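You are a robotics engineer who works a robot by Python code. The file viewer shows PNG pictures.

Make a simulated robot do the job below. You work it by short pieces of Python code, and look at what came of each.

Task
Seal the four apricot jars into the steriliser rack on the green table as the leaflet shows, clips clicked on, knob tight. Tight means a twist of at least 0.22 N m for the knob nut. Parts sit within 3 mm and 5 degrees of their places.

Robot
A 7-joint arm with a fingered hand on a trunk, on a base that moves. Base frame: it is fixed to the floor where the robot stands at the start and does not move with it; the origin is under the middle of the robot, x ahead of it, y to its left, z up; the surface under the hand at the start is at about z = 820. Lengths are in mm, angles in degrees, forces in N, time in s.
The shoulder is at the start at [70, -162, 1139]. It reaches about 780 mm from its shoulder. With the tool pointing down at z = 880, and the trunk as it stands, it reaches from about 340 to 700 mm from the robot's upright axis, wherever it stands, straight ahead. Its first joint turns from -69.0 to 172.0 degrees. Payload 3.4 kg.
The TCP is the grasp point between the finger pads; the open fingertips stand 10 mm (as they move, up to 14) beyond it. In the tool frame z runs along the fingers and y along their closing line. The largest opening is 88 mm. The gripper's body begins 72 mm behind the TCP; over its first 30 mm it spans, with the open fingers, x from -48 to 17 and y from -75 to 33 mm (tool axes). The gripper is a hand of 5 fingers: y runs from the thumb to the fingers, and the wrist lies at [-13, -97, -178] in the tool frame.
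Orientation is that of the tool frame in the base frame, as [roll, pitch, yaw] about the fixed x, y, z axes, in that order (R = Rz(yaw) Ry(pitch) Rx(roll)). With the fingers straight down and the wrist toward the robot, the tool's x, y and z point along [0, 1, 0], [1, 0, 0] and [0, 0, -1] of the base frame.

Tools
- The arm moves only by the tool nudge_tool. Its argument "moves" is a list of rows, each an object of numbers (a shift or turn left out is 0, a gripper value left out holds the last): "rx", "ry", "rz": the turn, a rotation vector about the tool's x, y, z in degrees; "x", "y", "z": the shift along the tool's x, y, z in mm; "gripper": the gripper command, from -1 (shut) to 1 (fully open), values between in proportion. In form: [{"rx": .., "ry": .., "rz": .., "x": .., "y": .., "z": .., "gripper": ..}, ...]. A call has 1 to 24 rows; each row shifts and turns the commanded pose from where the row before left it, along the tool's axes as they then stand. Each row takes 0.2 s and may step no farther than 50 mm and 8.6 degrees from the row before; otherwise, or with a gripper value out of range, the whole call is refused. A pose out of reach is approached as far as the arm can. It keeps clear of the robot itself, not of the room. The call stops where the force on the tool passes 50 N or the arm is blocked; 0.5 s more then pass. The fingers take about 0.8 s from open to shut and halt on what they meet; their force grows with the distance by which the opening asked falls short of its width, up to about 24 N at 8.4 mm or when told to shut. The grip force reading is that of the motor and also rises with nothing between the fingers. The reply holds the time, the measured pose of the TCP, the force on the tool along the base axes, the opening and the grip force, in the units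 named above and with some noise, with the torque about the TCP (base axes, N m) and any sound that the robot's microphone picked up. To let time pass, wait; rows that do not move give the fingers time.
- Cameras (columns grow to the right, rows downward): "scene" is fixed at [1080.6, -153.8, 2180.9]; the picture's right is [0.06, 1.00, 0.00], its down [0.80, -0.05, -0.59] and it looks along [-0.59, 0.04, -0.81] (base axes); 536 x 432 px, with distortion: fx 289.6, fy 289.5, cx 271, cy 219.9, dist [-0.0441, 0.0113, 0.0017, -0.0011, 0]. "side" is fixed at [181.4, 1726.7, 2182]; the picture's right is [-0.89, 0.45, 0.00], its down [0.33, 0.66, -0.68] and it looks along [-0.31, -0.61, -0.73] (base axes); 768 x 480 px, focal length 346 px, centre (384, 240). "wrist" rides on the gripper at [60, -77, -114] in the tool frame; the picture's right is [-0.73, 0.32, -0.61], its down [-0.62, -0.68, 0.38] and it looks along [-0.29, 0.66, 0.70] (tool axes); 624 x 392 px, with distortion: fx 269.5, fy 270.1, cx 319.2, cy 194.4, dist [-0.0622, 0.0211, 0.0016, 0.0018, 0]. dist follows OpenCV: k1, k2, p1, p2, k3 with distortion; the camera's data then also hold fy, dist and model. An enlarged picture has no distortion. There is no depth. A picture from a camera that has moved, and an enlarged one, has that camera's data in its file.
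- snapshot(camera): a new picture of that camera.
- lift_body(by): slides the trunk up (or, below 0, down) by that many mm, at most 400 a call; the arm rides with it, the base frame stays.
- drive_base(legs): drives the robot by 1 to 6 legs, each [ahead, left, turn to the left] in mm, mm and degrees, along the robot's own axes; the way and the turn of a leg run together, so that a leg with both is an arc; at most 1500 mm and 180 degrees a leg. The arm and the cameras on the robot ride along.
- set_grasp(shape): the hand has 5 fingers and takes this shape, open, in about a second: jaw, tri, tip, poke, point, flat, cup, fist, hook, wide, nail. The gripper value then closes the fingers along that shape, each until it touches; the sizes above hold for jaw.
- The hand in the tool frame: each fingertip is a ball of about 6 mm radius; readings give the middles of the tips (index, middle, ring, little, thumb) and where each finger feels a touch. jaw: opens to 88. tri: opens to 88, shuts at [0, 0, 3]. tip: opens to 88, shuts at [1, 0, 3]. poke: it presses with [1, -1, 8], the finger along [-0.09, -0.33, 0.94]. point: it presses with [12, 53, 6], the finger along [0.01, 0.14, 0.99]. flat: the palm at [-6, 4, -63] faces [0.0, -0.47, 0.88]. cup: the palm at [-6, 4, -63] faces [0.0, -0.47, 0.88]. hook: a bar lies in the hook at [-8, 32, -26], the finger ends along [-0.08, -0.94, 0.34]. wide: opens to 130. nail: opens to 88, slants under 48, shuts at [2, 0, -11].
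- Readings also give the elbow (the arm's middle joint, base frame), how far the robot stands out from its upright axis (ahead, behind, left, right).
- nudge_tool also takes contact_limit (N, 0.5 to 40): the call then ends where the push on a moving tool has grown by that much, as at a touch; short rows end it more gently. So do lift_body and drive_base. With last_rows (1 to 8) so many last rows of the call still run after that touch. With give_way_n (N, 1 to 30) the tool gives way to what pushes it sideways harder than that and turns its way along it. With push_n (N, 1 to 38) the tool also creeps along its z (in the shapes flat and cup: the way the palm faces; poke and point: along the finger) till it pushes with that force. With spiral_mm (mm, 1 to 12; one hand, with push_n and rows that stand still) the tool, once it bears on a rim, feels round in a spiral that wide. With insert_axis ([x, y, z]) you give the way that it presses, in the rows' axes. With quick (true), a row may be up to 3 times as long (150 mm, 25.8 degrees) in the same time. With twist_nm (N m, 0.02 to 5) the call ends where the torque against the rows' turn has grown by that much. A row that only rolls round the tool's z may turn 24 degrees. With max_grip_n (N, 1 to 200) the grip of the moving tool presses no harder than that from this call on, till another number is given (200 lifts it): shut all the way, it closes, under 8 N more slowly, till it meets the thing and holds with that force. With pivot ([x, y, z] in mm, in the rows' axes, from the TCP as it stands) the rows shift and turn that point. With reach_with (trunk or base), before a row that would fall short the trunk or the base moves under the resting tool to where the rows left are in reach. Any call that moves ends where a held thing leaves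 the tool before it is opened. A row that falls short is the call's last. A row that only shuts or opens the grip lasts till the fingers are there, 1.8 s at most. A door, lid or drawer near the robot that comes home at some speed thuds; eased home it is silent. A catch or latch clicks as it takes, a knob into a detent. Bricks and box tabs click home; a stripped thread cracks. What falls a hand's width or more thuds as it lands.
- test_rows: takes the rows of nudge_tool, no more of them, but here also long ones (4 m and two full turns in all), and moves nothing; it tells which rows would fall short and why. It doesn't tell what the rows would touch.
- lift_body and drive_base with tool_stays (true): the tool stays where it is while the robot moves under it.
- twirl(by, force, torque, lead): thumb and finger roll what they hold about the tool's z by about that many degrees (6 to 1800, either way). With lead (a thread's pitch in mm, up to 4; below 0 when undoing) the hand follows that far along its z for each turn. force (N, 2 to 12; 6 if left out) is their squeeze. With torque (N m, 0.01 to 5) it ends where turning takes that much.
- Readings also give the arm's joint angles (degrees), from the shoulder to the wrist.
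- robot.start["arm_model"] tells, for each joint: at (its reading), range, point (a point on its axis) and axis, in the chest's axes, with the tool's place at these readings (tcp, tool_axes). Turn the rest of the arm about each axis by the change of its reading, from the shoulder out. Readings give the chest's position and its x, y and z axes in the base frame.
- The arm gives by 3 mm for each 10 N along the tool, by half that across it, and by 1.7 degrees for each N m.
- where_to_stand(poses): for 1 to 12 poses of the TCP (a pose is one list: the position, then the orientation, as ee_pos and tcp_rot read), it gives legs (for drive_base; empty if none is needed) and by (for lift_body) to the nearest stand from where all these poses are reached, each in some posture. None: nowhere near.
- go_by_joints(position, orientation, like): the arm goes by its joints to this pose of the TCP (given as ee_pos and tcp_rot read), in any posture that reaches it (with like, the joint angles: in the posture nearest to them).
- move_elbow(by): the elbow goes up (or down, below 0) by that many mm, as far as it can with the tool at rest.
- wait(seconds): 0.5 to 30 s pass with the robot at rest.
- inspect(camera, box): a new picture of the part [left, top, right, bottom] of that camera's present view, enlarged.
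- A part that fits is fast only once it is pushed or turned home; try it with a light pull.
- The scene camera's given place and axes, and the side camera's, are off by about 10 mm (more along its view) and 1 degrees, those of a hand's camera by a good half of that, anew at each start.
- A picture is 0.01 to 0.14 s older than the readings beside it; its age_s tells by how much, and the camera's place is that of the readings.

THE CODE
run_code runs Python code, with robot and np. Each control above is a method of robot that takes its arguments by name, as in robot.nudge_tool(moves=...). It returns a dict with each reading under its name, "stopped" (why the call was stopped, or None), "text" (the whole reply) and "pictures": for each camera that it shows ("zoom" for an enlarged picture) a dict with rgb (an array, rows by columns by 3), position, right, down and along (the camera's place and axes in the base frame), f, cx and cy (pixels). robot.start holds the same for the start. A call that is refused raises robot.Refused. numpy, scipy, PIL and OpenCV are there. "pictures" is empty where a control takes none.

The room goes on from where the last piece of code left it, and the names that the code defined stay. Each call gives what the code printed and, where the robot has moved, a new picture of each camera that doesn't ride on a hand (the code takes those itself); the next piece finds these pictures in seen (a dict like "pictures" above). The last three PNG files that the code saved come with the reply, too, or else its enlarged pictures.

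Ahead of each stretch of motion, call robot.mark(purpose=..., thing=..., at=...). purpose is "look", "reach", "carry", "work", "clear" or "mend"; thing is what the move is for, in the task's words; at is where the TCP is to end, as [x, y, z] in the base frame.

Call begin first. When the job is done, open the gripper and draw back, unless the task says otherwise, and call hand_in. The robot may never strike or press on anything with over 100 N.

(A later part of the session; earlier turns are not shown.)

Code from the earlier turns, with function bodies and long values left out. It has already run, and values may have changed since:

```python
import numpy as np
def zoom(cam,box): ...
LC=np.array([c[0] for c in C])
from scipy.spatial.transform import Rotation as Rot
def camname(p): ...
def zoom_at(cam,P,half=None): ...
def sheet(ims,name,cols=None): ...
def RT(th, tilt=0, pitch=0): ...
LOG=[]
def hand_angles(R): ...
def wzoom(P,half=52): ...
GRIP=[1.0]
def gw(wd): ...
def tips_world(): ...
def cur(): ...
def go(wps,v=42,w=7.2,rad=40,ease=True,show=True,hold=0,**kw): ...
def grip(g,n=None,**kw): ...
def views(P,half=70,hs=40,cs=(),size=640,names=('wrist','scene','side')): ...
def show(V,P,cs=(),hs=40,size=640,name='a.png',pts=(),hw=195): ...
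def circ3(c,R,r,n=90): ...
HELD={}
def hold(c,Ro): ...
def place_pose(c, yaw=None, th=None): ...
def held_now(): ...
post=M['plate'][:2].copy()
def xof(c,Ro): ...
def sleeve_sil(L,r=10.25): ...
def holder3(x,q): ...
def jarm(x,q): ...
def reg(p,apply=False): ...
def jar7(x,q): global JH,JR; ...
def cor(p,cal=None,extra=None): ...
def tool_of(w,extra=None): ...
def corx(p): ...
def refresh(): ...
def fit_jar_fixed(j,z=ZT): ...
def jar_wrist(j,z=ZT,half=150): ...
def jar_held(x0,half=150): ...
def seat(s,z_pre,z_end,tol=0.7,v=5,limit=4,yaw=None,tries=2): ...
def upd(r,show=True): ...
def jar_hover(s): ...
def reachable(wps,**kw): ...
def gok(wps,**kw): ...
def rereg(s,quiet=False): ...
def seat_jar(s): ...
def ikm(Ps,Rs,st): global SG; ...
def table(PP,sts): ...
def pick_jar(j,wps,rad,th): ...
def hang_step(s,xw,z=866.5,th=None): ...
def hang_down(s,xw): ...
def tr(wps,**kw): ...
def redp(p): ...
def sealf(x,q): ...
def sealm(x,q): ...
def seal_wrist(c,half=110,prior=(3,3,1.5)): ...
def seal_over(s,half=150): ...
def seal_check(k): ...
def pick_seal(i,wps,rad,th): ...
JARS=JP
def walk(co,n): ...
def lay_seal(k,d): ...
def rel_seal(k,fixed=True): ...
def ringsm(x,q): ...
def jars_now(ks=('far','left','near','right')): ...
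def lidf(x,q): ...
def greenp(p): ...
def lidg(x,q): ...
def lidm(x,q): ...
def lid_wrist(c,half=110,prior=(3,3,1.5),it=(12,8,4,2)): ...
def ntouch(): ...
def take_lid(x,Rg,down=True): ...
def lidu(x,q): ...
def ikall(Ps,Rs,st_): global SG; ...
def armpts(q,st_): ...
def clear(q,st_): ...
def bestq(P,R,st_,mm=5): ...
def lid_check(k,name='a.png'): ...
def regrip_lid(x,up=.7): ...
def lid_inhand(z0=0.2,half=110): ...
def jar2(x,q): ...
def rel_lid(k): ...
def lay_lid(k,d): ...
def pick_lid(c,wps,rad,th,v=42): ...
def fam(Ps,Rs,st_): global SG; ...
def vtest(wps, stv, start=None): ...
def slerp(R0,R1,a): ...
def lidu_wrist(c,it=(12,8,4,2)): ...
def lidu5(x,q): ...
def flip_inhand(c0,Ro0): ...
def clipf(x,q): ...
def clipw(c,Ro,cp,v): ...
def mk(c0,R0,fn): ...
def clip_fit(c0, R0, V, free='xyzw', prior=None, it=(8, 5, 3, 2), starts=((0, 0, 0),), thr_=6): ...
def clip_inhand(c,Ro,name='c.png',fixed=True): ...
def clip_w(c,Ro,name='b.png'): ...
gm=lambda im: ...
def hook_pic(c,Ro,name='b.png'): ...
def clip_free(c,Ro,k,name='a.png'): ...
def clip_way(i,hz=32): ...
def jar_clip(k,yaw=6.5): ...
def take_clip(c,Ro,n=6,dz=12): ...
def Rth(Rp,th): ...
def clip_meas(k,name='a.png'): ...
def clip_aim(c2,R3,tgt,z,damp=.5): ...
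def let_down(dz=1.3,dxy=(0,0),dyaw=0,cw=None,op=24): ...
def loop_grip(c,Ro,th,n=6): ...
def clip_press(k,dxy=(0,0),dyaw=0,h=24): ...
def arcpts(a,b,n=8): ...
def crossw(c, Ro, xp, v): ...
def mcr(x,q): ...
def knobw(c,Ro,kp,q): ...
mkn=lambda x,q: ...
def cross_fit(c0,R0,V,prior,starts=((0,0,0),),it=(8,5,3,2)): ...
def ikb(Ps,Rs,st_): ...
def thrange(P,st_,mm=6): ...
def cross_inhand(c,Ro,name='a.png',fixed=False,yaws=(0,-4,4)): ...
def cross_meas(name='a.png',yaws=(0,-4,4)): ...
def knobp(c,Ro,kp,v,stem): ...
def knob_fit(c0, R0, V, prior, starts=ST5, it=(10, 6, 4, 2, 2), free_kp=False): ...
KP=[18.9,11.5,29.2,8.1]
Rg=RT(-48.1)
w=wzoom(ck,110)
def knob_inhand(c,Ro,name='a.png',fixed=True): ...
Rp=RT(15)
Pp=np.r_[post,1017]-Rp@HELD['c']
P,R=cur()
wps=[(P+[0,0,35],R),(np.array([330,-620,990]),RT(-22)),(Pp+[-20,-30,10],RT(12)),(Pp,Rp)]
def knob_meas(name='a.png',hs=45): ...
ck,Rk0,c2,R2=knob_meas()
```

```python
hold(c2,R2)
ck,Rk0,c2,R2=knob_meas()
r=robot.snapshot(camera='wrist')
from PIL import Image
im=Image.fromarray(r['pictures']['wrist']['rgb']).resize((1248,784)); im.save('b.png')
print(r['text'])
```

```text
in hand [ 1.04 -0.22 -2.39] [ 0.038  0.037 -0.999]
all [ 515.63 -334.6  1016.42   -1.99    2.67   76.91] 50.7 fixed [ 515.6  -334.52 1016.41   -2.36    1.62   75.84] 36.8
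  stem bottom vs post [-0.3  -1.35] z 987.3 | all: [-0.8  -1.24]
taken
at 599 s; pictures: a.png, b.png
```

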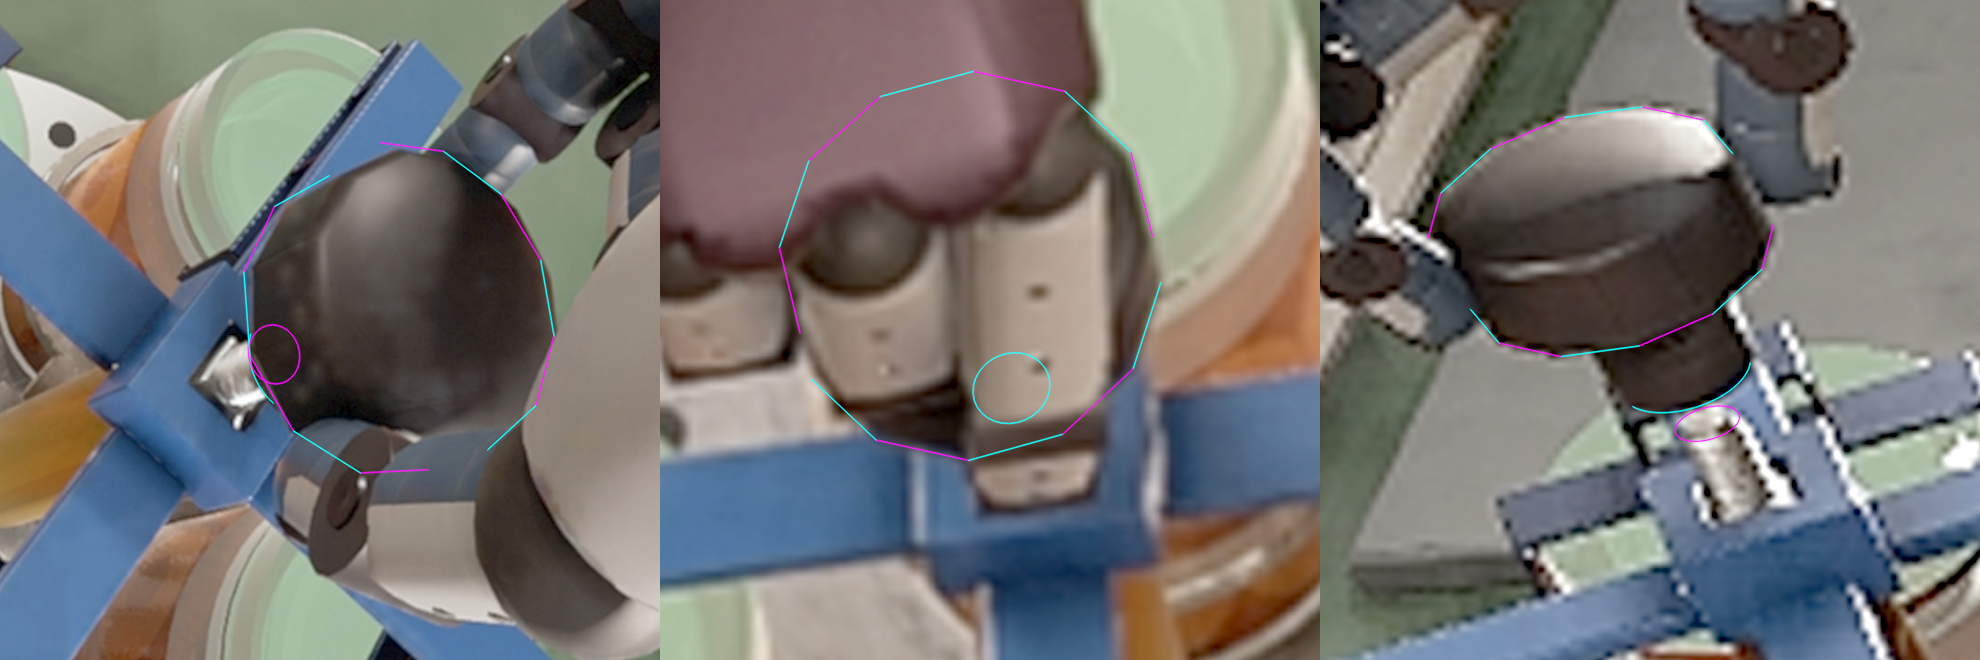

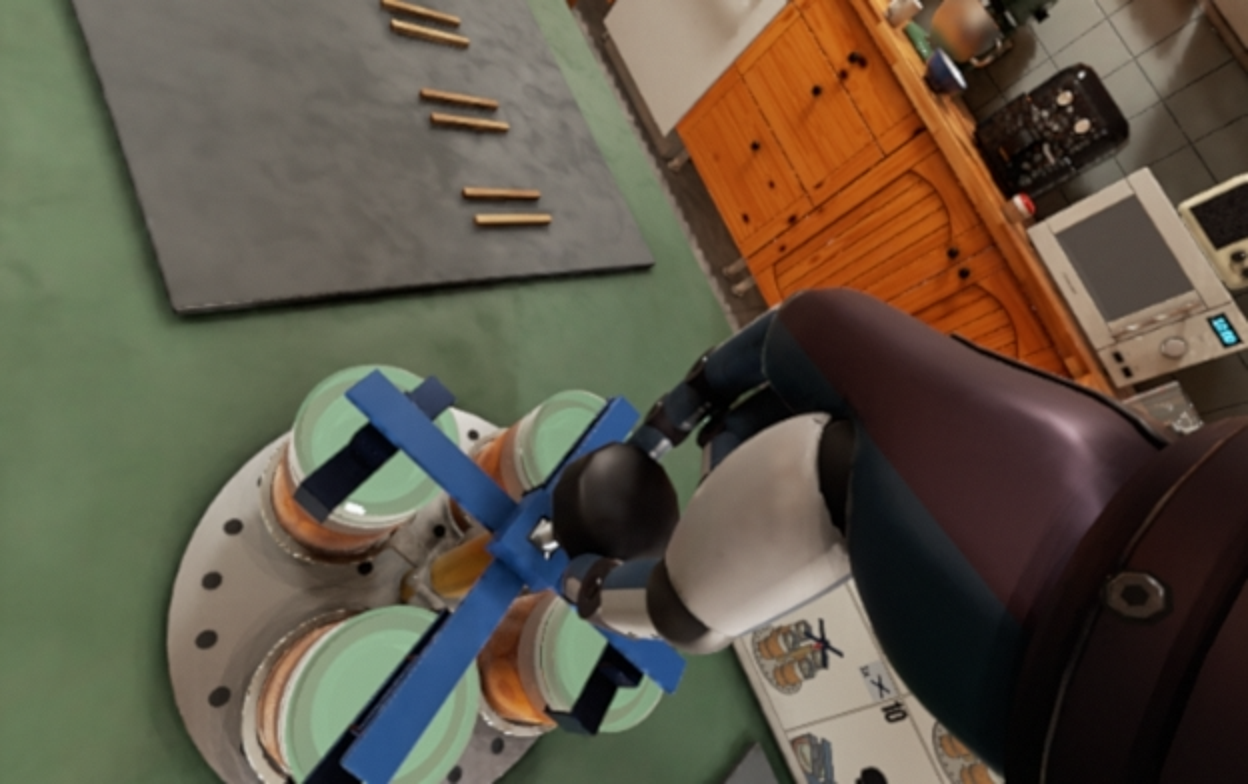

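```python
Rm=Rot.from_matrix(np.array([Rk0,R2])).mean().as_matrix(); cm=(ck+c2)/2
hold(cm,Rm)
P,R=place_pose([post[0],post[1],1011.3])
print(P,hand_angles(R))
robot.mark(purpose='carry',thing='knob nut',at=[float(P[0]),float(P[1]),1003.0])
r=go([(P,R,GRIP[0])],v=6,w=2,hold=2,contact_limit=2.5)
ck,Rk0,c2,R2=knob_meas()
```

```text
in hand [ 0.98 -0.24 -2.45] [ 0.029  0.039 -0.999]
[ 515.62169283 -335.16467427 1008.83450112] [15.1  1.7 -2.2]
P [ 515.4 -336.  1009. ] (ee [1.8 1.1 0.6] ) ang [15.   1.7 -2.4] F [0.9, 0.3, -0.7] w 31.4 gf 6.0 q [  97   16  -93   90 -111   59 -131] | mean force: [0.0, -0.22, -0.55] | touch: [[0.3, 17.5, 3.9], -, -, -, [0.0, -19.1, 2.7]]
   off target [-0.2 -0.8  0.2] [ 0.  -0.2 -0. ] stopped: None
all [ 515.49 -334.73 1011.43   -0.12    1.13   74.32] 53.0 fixed [ 515.45 -334.68 1011.51    0.05    0.01   74.67] 39.8
  stem bottom vs post [ 0.38 -0.28] z 982.3 | all: [-0.15 -0.42]
at 600 s; pictures: scene, side, a.png
```

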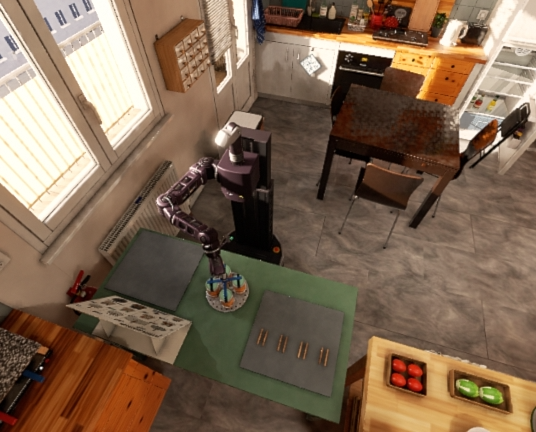

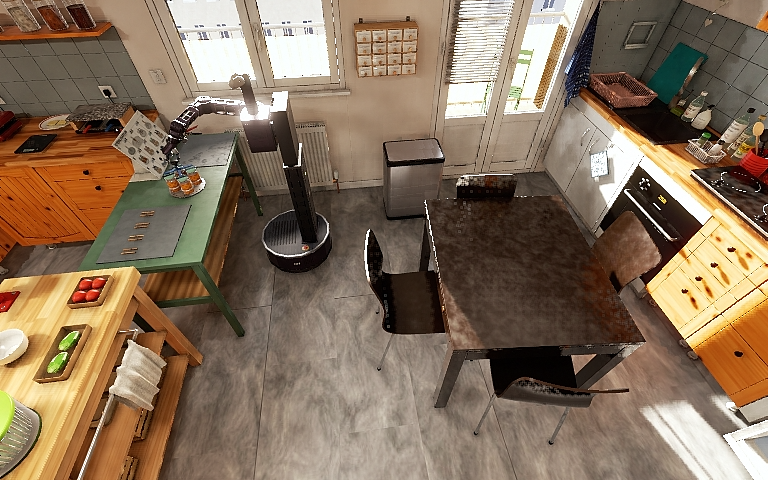

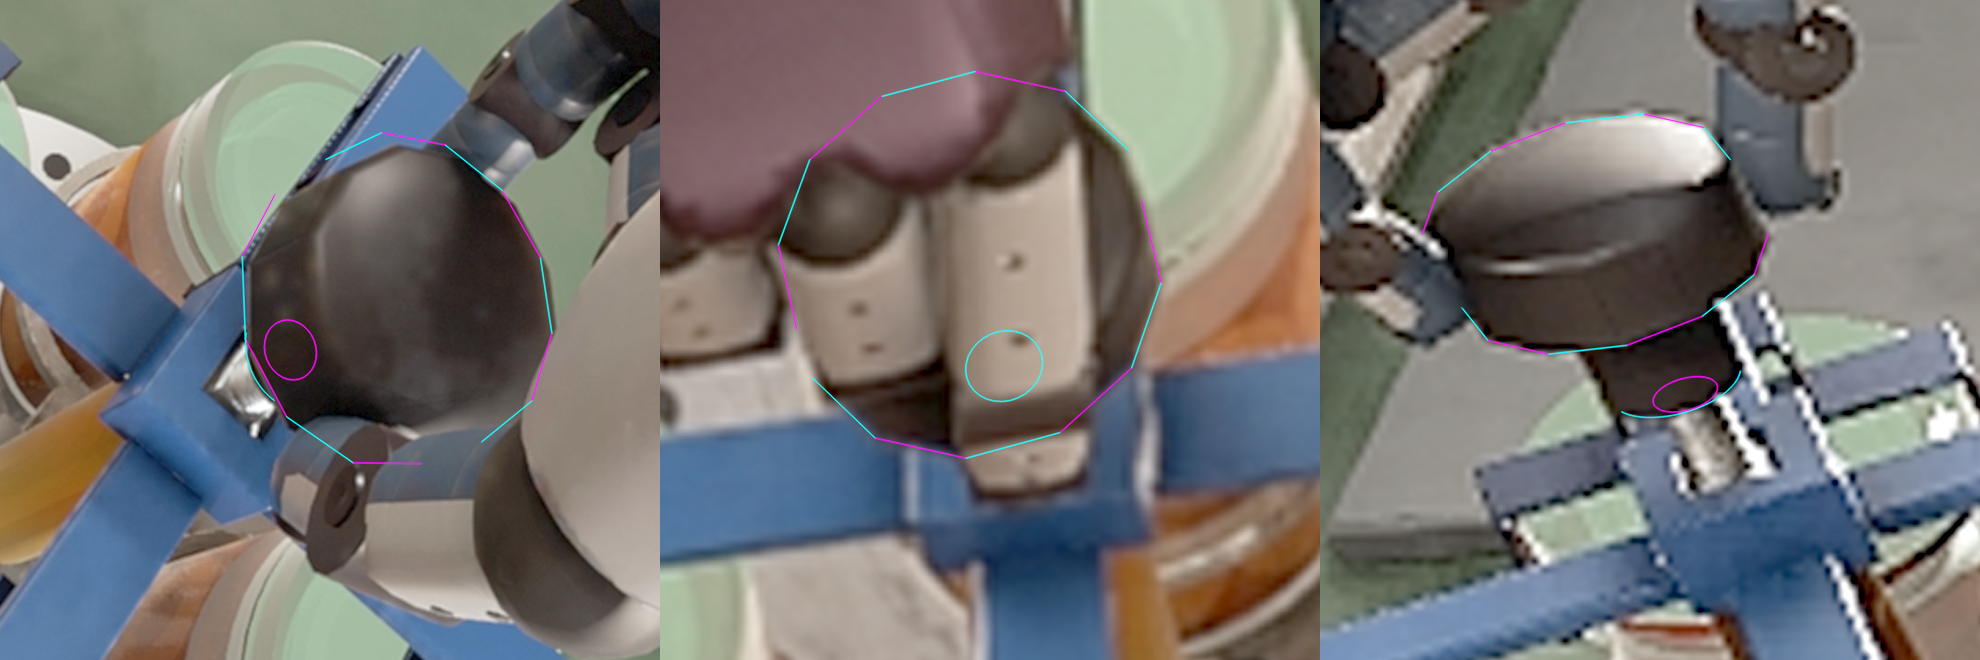

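```python
Rm=Rot.from_matrix(np.array([Rk0,R2])).mean().as_matrix(); cm=(ck+c2)/2
hold(cm,Rm)
P,R=cur()
r=go([(P+[-0.1,0.3,-9],R,GRIP[0])],v=1.0,w=2,hold=2,ease=False,contact_limit=2.0)
r=upd(robot.wait(seconds=0.6))
ck,Rk0,c2,R2=knob_meas()
```

```text
in hand [ 1.27  0.5  -2.38] [ 0.027  0.051 -0.998]
P [ 515.  -334.4 1000.2] (ee [1.1 1.1 0.2] ) ang [15.   1.5 -2.4] F [0.2, -1.3, 0.0] w 31.2 gf 5.8 q [  96   16  -94   90 -112   58 -130] | mean force: [0.35, -0.23, 0.02] | touch: [[0.2, 17.8, 4.0], -, -, -, [-0.2, -19.2, 3.4]]
   off target [-0.3  1.2  0.1] [-0.1 -0.1 -0. ] stopped: None
P [ 515.  -334.4 1000.2] (ee [1.1 1.1 0.2] ) ang [15.   1.5 -2.4] F [0.6, -0.5, -0.4] w 31.2 gf 6.0 q [  96   16  -94   90 -112   58 -130] | mean force: [0.1, -0.71, -0.18] | touch: [[0.1, 18.6, 3.8], -, -, -, [-0.1, -19.7, 2.6]]
all [ 514.38 -334.74 1002.88   -1.83   -0.16   72.57] 52.5 fixed [ 514.87 -334.61 1003.14   -1.67    0.32   73.79] 39.3
  stem bottom vs post [-0.36 -1.08] z 974.0 | all: [-0.6  -1.29]
at 603 s; pictures: scene, side, a.png
```

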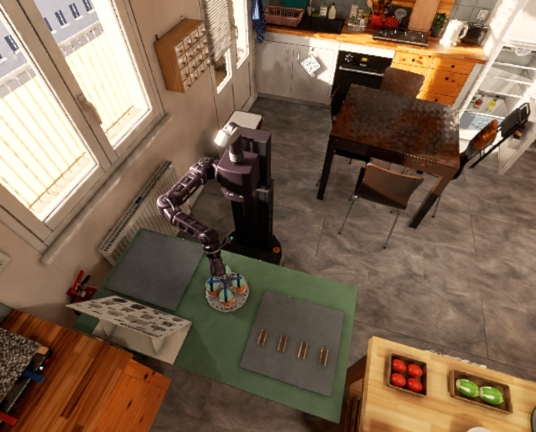

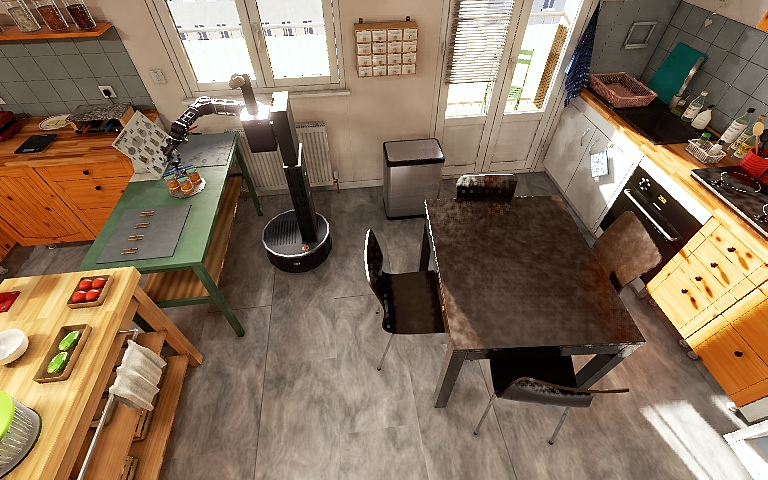

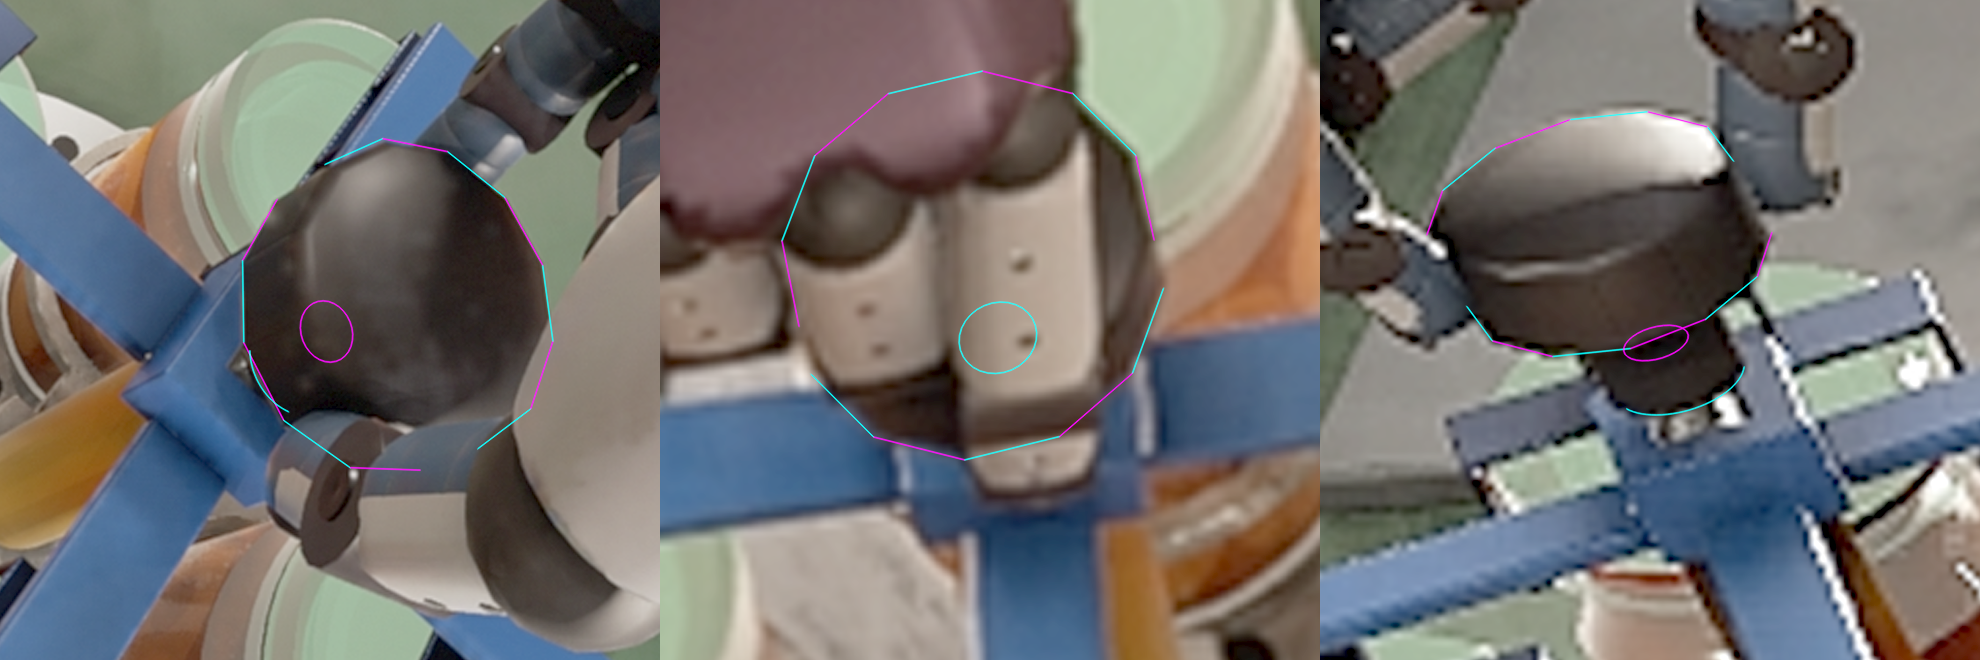

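```python
hold(c2,R2)
P,R=cur()
r=go([(P+[0,0.2,-4.5],R,GRIP[0])],v=0.6,w=2,hold=2,ease=False,contact_limit=1.8)
r=upd(robot.wait(seconds=0.6))
ck,Rk0,c2,R2=knob_meas()
```

```text
in hand [-0.06 -0.05 -2.97] [ 0.053  0.055 -0.997]
P [ 514.8 -334.5 1000.2] (ee [1.1 1.1 0.2] ) ang [15.   1.5 -2.4] F [0.9, -0.1, -0.4] w 30.8 gf 6.0 q [  96   16  -94   90 -112   58 -130] | touch: [[0.1, 18.5, 4.6], -, -, -, [0.6, -19.3, 2.6]] | stopped in row 4: the force on the tool changed by as much as was asked; the commanded pose now lies on the row's line, as far along as the tool got
   off target [-0.2 -0.3  4.5] [-0.  0.  0.] stopped: stopped in row 4: the force on the tool changed by as much as was asked; the commanded pose now lies on the row's line, as far along as the tool got
P [ 514.8 -334.2  999.9] (ee [1.1 1.1 0.3] ) ang [15.   1.5 -2.4] F [-0.3, -0.8, 1.0] w 30.9 gf 6.1 q [  96   16  -94   90 -112   58 -130] | mean force: [0.04, 0.0, 0.52] | touch: [[0.4, 17.6, 3.9], -, -, -, [0.6, -19.0, 3.7]]
all [ 514.56 -334.64 1002.9    -1.54    0.09   73.49] 52.4 fixed [ 514.9  -334.48 1003.21   -1.64    0.56   75.77] 39.5
  stem bottom vs post [-0.45 -0.94] z 974.0 | all: [-0.55 -1.05]
at 605 s; pictures: scene, side, a.png
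```

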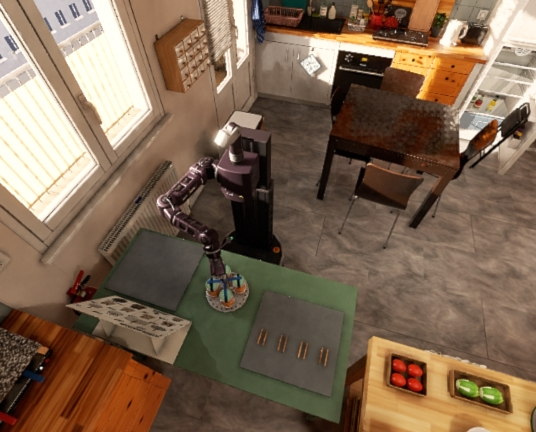

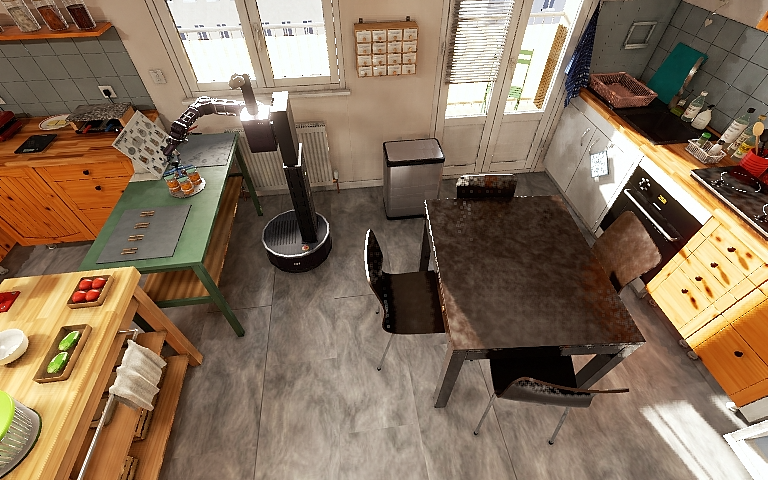

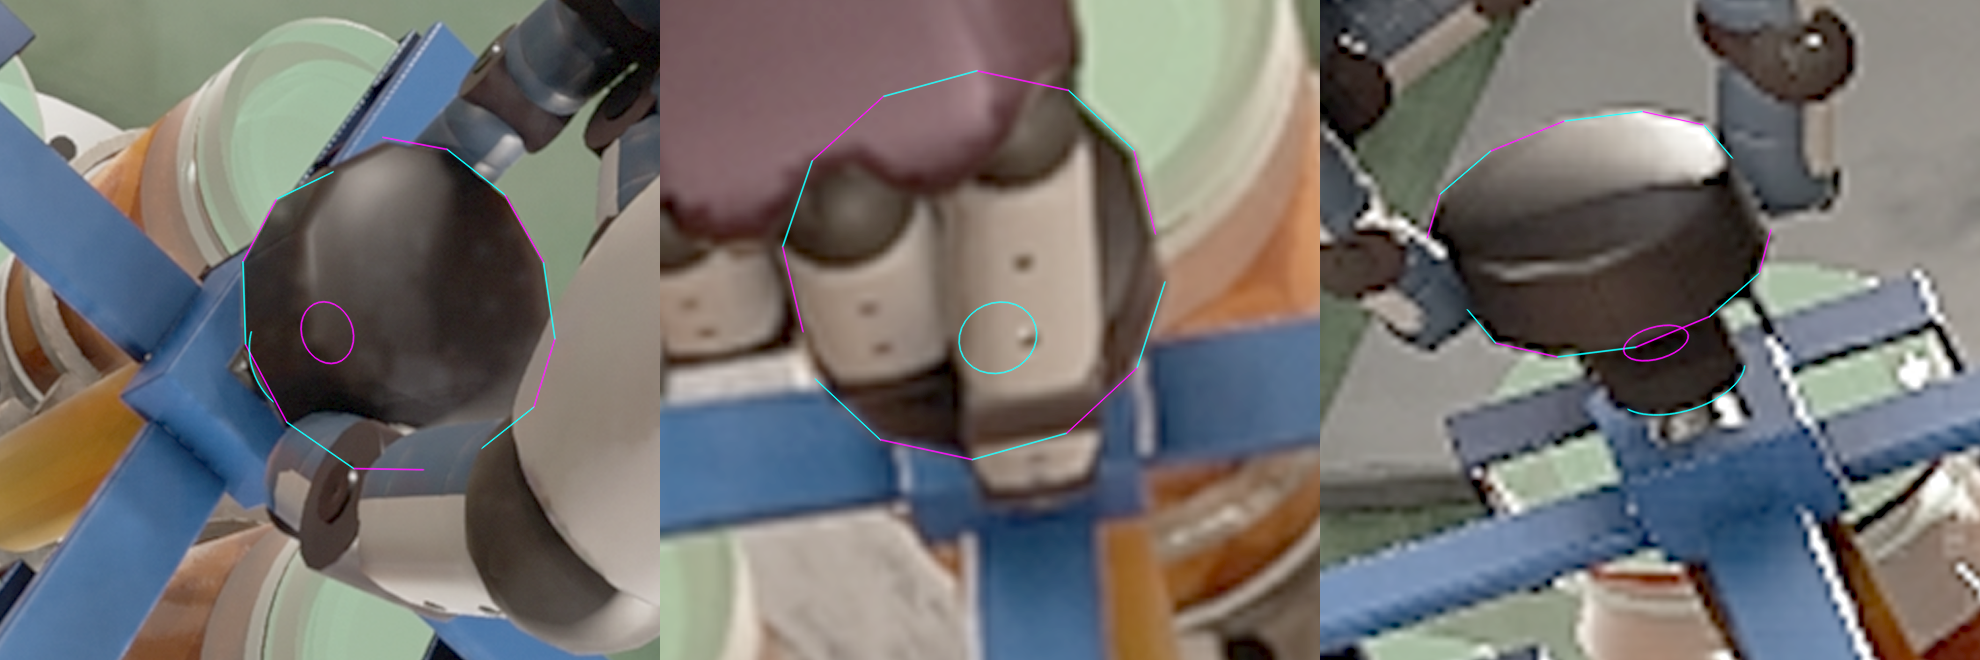

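```python
P,R=cur()
robot.mark(purpose='work',thing='knob nut',at=[float(P[0]),float(P[1]),float(P[2]-3)])
r=robot.twirl(by=360,force=6,torque=0.12,lead=1.5)
print(r['text'])
upd(r)
def knob_look(c0,R0,name='a.png',hs=45):
    w=wzoom(c0-[0,0,15],130); V=views(c0-[0,0,15],names=('scene','side'))
    o=[knob_fit(c0,R0@Rot.from_euler('z',a,degrees=True).as_matrix(),[w]+V,[2,2,3,4,4,8],starts=((0,0,0),(0,0,-1.5),(0,0,-3))) for a in (0,-10,10)]; c,Ro,sc,cv=max(o,key=lambda a:a[2])
    cc,RR,s2,cf=knob_fit(c,Ro,V,[3,3,3,3,4,4],starts=((0,0,0),))
    bot=cc-KP[2]*RR[:,2]; print('all',xof(c,Ro).round(2),round(sc,1),'fixed',xof(cc,RR).round(2),round(s2,1)); print('  stem bottom vs post',(bot[:2]-post).round(2),'z',bot[2].round(1))
    sheet([gm(i) for i in show([w]+V,cc-[0,0,22],lambda z:(cv if camname(z)=='wrist' else cf)(z),hs=hs,size=660,hw=160,name=None)],name,3); return c,Ro,cc,RR
ck,Rk0,c2,R2=knob_look(c2,np.eye(3))
```

```text
t: 627.2
ee_pos: [516.8, -333.1, 1000.4]
tcp_rot: [177.5, -1.6, 105.1]
force: [0.2, -0.3, 0.1]
ft_torque: [0.0, 0.0, 0.03]
gripper_width: 33.9
grasp_force: 0.2
shape: tip
fingertips: [[10.3, 24.3, 3.6], [-6.3, -2.3, -42.9], [-20.7, -5.5, -48.8], [-31.2, -5.7, -54.7], [-9.2, -25.3, 3.4]]
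joint angles: [95.8, 15.7, -93.8, 90.4, -112.4, 58.3, -130.3]
elbow: [248.8, -572.7, 1179.9]
trunk travel left (down, up): [-637.0, 303.0]
robot x, y, heading: [-31.8, -246.7, -18.5]
stands out: [593.0, 261.0, 261.0, 278.0]
chest position: [-33.5, -252.1, 1149.1]
chest axes: [[0.9475, -0.3197, -0.0011], [0.3197, 0.9475, 0.0009], [0.0008, -0.0012, 1.0]]
fingers rolled: 360.0
strokes: 11
P [ 514.8 -333.9  999.3] (ee [2.  0.8 1.1] ) ang [15.   1.5 -2.5] F [0.2, -0.3, 0.1] w 33.9 gf 0.2 q [  96   16  -94   90 -112   58 -130] | fingers rolled: 360.0 | strokes: 11
all [ 514.53 -334.99 1001.4    -1.02   -0.5     6.36] 52.3 fixed [ 514.77 -334.68 1001.51   -1.34   -0.      6.32] 36.8
  stem bottom vs post [-0.3  -0.99] z 972.3
at 627 s; pictures: scene, side, a.png
```

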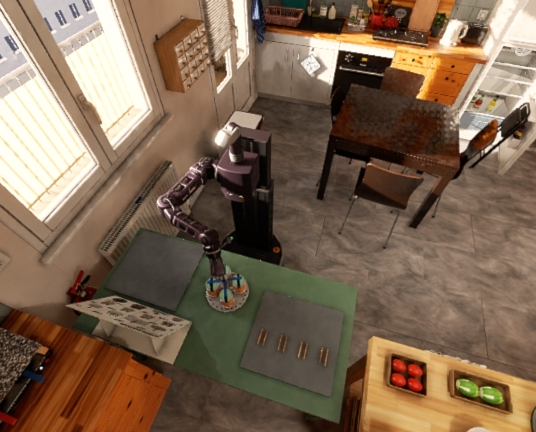

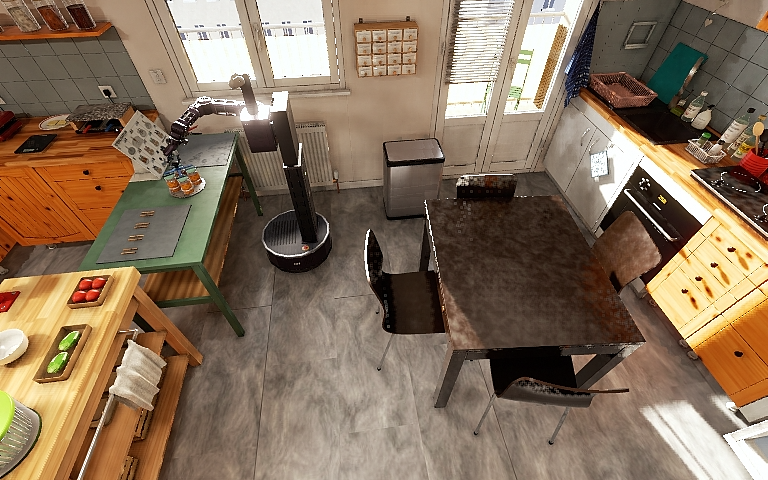

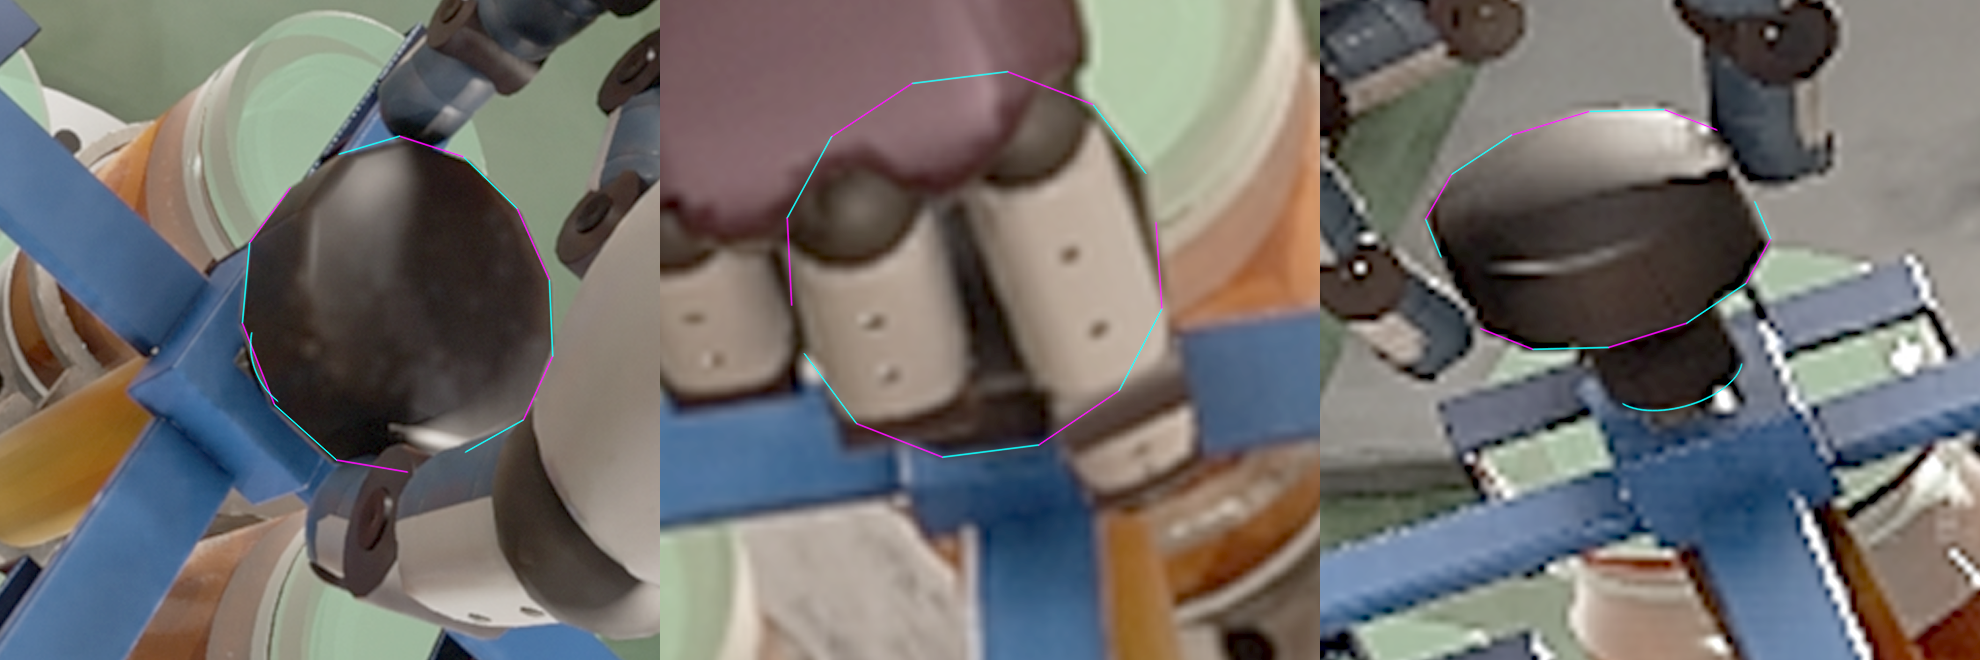

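```python
r=robot.twirl(by=800,force=7,torque=0.30,lead=1.6)
print(r['text'])
upd(r)
ck,Rk0,c2,R2=knob_look(c2-[0,0,1],np.eye(3))
```

```text
t: 682.7
ee_pos: [518.4, -329.3, 995.7]
tcp_rot: [178.5, -2.8, 74.5]
force: [-0.6, -0.2, -0.2]
mean force: [0.1, 1.07, -0.12]
ft_torque: [0.01, 0.06, -0.01]
gripper_width: 44.0
grasp_force: 0.0
shape: tip
fingertips: [[0.3, 27.5, 3.2], [-7.2, -3.9, -40.5], [-21.0, -5.8, -45.8], [-30.1, -6.6, -52.7], [-0.5, -29.0, 2.0]]
joint angles: [97.2, 7.9, -95.4, 88.9, -120.8, 76.7, -95.6]
elbow: [269.0, -537.3, 1187.1]
trunk travel left (down, up): [-637.0, 303.0]
robot x, y, heading: [-31.7, -246.7, -18.5]
stands out: [594.0, 261.0, 261.0, 261.0]
chest position: [-33.4, -251.9, 1149.1]
chest axes: [[0.9475, -0.3197, -0.0011], [0.3197, 0.9475, 0.0007], [0.0008, -0.001, 1.0]]
fingers rolled: 800.0
strokes: 23
P [ 517.  -328.9  995.9] (ee [ 1.4 -0.4 -0.2] ) ang [-15.5   2.8  -1.4] F [-0.6, -0.2, -0.2] w 44.0 gf 0.0 q [  97    8  -95   89 -121   77  -96] | mean force: [0.1, 1.07, -0.12] | fingers rolled: 800.0 | strokes: 23
all [ 514.71 -334.68  998.03    0.05   -0.04  -13.57] 47.7 fixed [ 514.94 -334.64  998.2    -1.53    0.4   -13.74] 35.0
  stem bottom vs post [-0.33 -1.05] z 969.0
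at 683 s; pictures: scene, side, a.png
```

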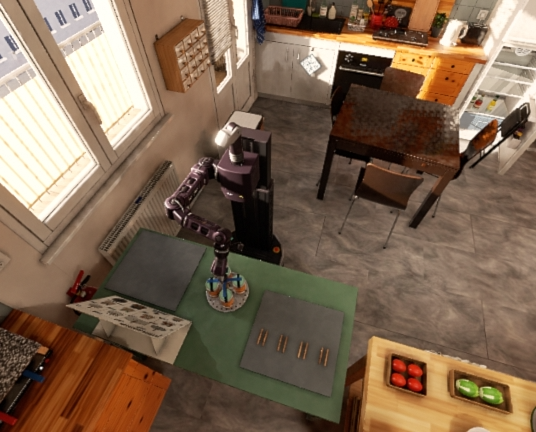

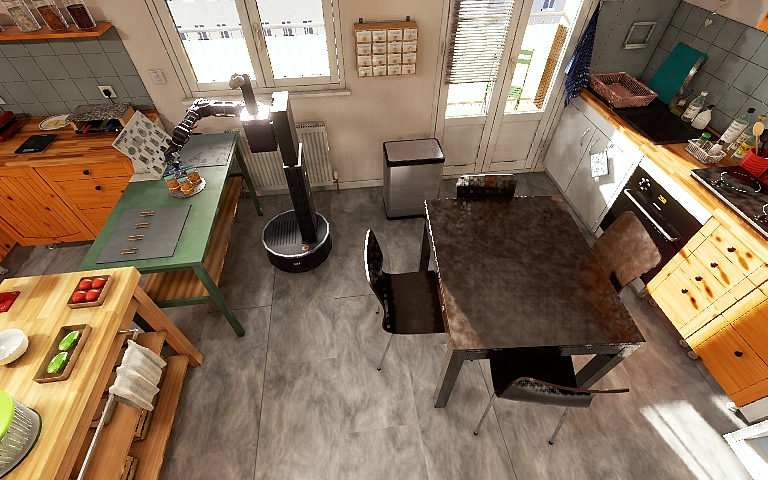

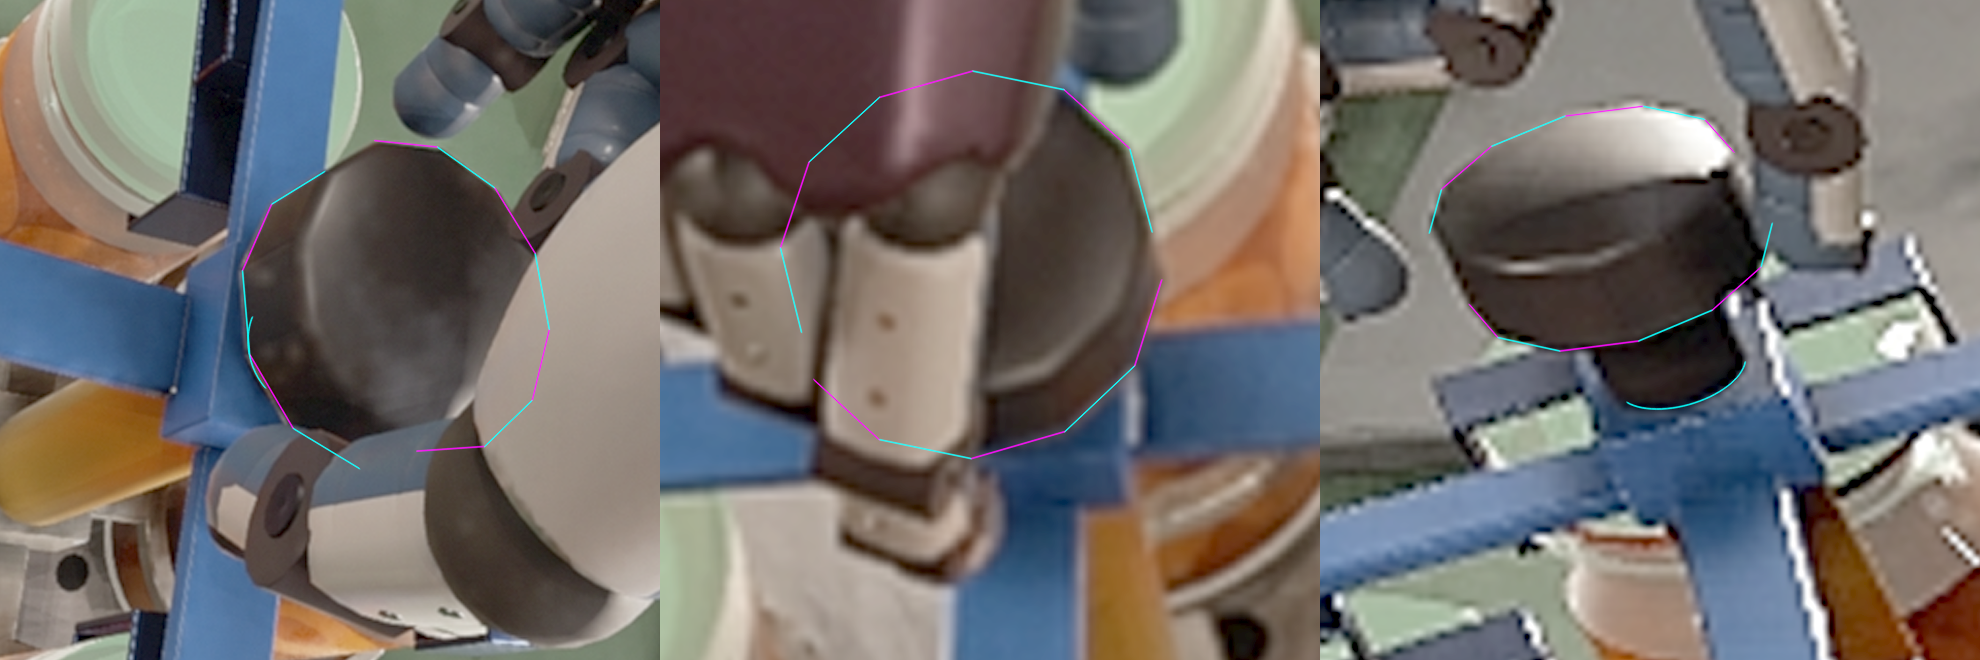

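```python
n_=0
for t_ in LOG[::-1]:
    if 'shape: tri' in t_:
        print([l for l in t_.split('\n') if l.startswith(('gripper_width','grasp_force','fingertips','touch'))]); n_+=1
        if n_>10: break
V=views(np.r_[post,960],names=('scene','side'))
c,Ro,sc,cv=cross_fit([514.3,-333.8,969.8],Rot.from_euler('z',6.4,degrees=True).as_matrix(),V,[3,3,2,4,2,2],starts=((0,0,0),(0,0,-1)))
print('cross',xof(c,Ro).round(2),sc)
ims=show(V,c-[0,0,20],cv,hs=120,size=900,hw=160,name=None)
sheet([gm(i) for i in ims],'a.png',2)
for k in JARS: jar_clip(k)
```

```text
['gripper_width: 0.6', 'grasp_force: 0.0', 'fingertips: [[8.1, 7.1, 4.0], [-8.4, 5.2, 3.7], [-20.7, -6.4, -45.9], [-30.8, -7.2, -51.7], [-0.6, -8.2, 3.2]]']
['gripper_width: 18.6', 'grasp_force: 11.1', 'fingertips: [[6.6, 14.6, 2.6], [-6.8, 13.3, 2.9], [-21.0, -6.1, -51.0], [-29.9, -6.2, -55.6], [-0.2, -17.1, 2.2]]', 'touch: [[7.7, 9.5, 2.4], [-7.4, 9.9, 3.0], -, -, [-0.2, -13.1, 2.5]]']
['gripper_width: 36.7', 'grasp_force: 0.0', 'fingertips: [[7.6, 23.2, 2.9], [-7.6, 24.1, 3.6], [-20.5, -6.1, -46.3], [-29.8, -6.4, -52.3], [0.1, -24.0, 2.6]]']
['gripper_width: 35.4', 'grasp_force: 0.1', 'fingertips: [[7.6, 23.2, 2.9], [-7.6, 24.1, 3.6], [-20.5, -6.1, -46.3], [-29.8, -6.4, -52.3], [-0.2, -25.1, 2.5]]', 'touch: [-, [-7.9, 23.1, 9.6], -, -, [2.9, -28.1, 10.7]]']
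['gripper_width: 41.5', 'grasp_force: 0.1', 'fingertips: [[7.6, 26.9, 3.4], [-7.7, 27.1, 2.9], [-20.5, -6.1, -46.3], [-29.8, -6.4, -52.3], [0.9, -26.7, 3.5]]']
['gripper_width: 41.5', 'grasp_force: 0.0', 'fingertips: [[7.6, 26.9, 3.4], [-7.7, 27.1, 2.9], [-20.5, -6.1, -46.3], [-29.8, -6.4, -52.3], [0.9, -26.7, 3.5]]']
['gripper_width: 41.5', 'grasp_force: 0.0', 'fingertips: [[7.6, 26.9, 3.4], [-7.7, 27.1, 2.9], [-20.5, -6.1, -46.3], [-29.8, -6.4, -52.3], [0.9, -26.7, 3.5]]']
['gripper_width: 41.5', 'grasp_force: 0.0', 'fingertips: [[7.6, 26.9, 3.4], [-7.7, 27.1, 2.9], [-20.5, -6.1, -46.3], [-29.8, -6.4, -52.3], [0.9, -26.7, 3.5]]']
['gripper_width: 42.2', 'grasp_force: 0.1', 'fingertips: [[7.6, 26.9, 3.4], [-7.7, 27.1, 2.9], [-20.5, -6.1, -46.3], [-29.8, -6.4, -52.3], [-0.3, -27.9, 2.8]]']
['gripper_width: 42.1', 'grasp_force: 0.1', 'fingertips: [[7.6, 26.9, 3.4], [-7.7, 27.1, 2.9], [-20.5, -6.1, -46.3], [-29.8, -6.4, -52.3], [-0.3, -27.9, 2.8]]']
['gripper_width: 42.1', 'grasp_force: 0.1', 'fingertips: [[7.6, 26.9, 3.4], [-7.7, 27.1, 2.9], [-20.5, -6.1, -46.3], [-29.8, -6.4, -52.3], [-0.3, -27.9, 2.8]]']
cross [ 514.58 -333.73  969.64   -2.07   -0.49    3.05] 35.152428
right clip [ 521.96 -395.62  938.49    0.      0.      5.48] 35.0 vs slot [0.3 0.4]
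   lid vs slot [-0.  0.] z 934.9
far clip [ 577.16 -330.15  937.7     0.      0.      9.55] 40.4 vs slot [ 0.6 -2.6]
   lid vs slot [ 0.2 -1.2] z 936.0
left clip [ 508.2  -272.65  938.84    0.      0.      5.95] 44.4 vs slot [0.1 0. ]
   lid vs slot [0.7 1.3] z 935.7
near clip [ 454.69 -342.51  937.34    0.      0.      0.85] 33.0 vs slot [ 1.5 -1.4]
   lid vs slot [1.5 0.4] z 936.1
at 683 s; pictures: a.png
```

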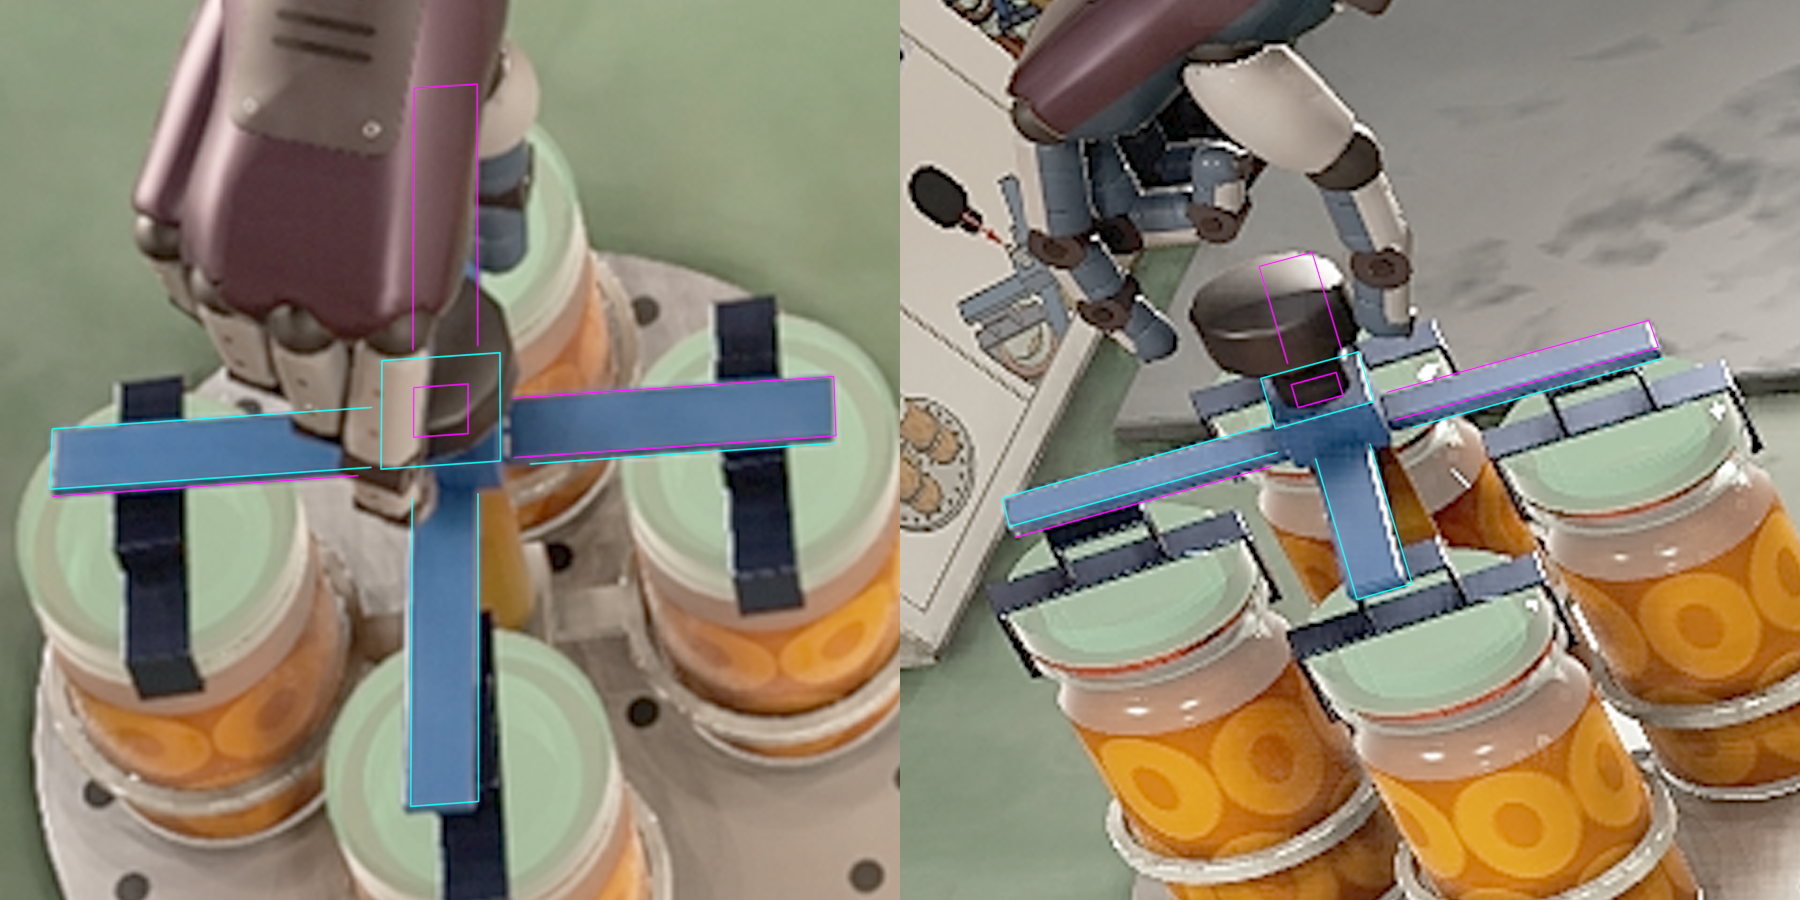

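```python
import os
pp=sorted(os.listdir('pics')); print(len(pp),pp[:5],pp[-12:])
print(LC)
z=zoom_at('scene',np.r_[post,960]); print(z['rgb'].shape)
zl=zoom('side',[105,105,180,185]); 
Image.fromarray(zl['rgb']).save('c.png')
pw=robot.snapshot(camera='wrist')['pictures']['wrist']; Image.fromarray(pw['rgb']).resize((1248,784)).save('b.png')
```

```text
3584 ['000_scene.json', '000_scene.png', '000_side.json', '000_side.png', '000_wrist.json'] ['994_zoom.json', '994_zoom.png', '995_zoom.json', '995_zoom.png', '996_scene.json', '996_scene.png', '996_side.json', '996_side.png', '998_wrist.json', '998_wrist.png', '999_wrist.json', '999_wrist.png']
[[ 790.38399306 -541.62955741 1091.96577491]
 [ 645.12531829 -922.48555393 1100.30982526]
 [ 505.38463955 -873.89270322  843.08298914]
 [ 648.58678231 -492.86068934  831.77908576]]
(434, 536, 3)
at 683 s; pictures: c.png, b.png
```

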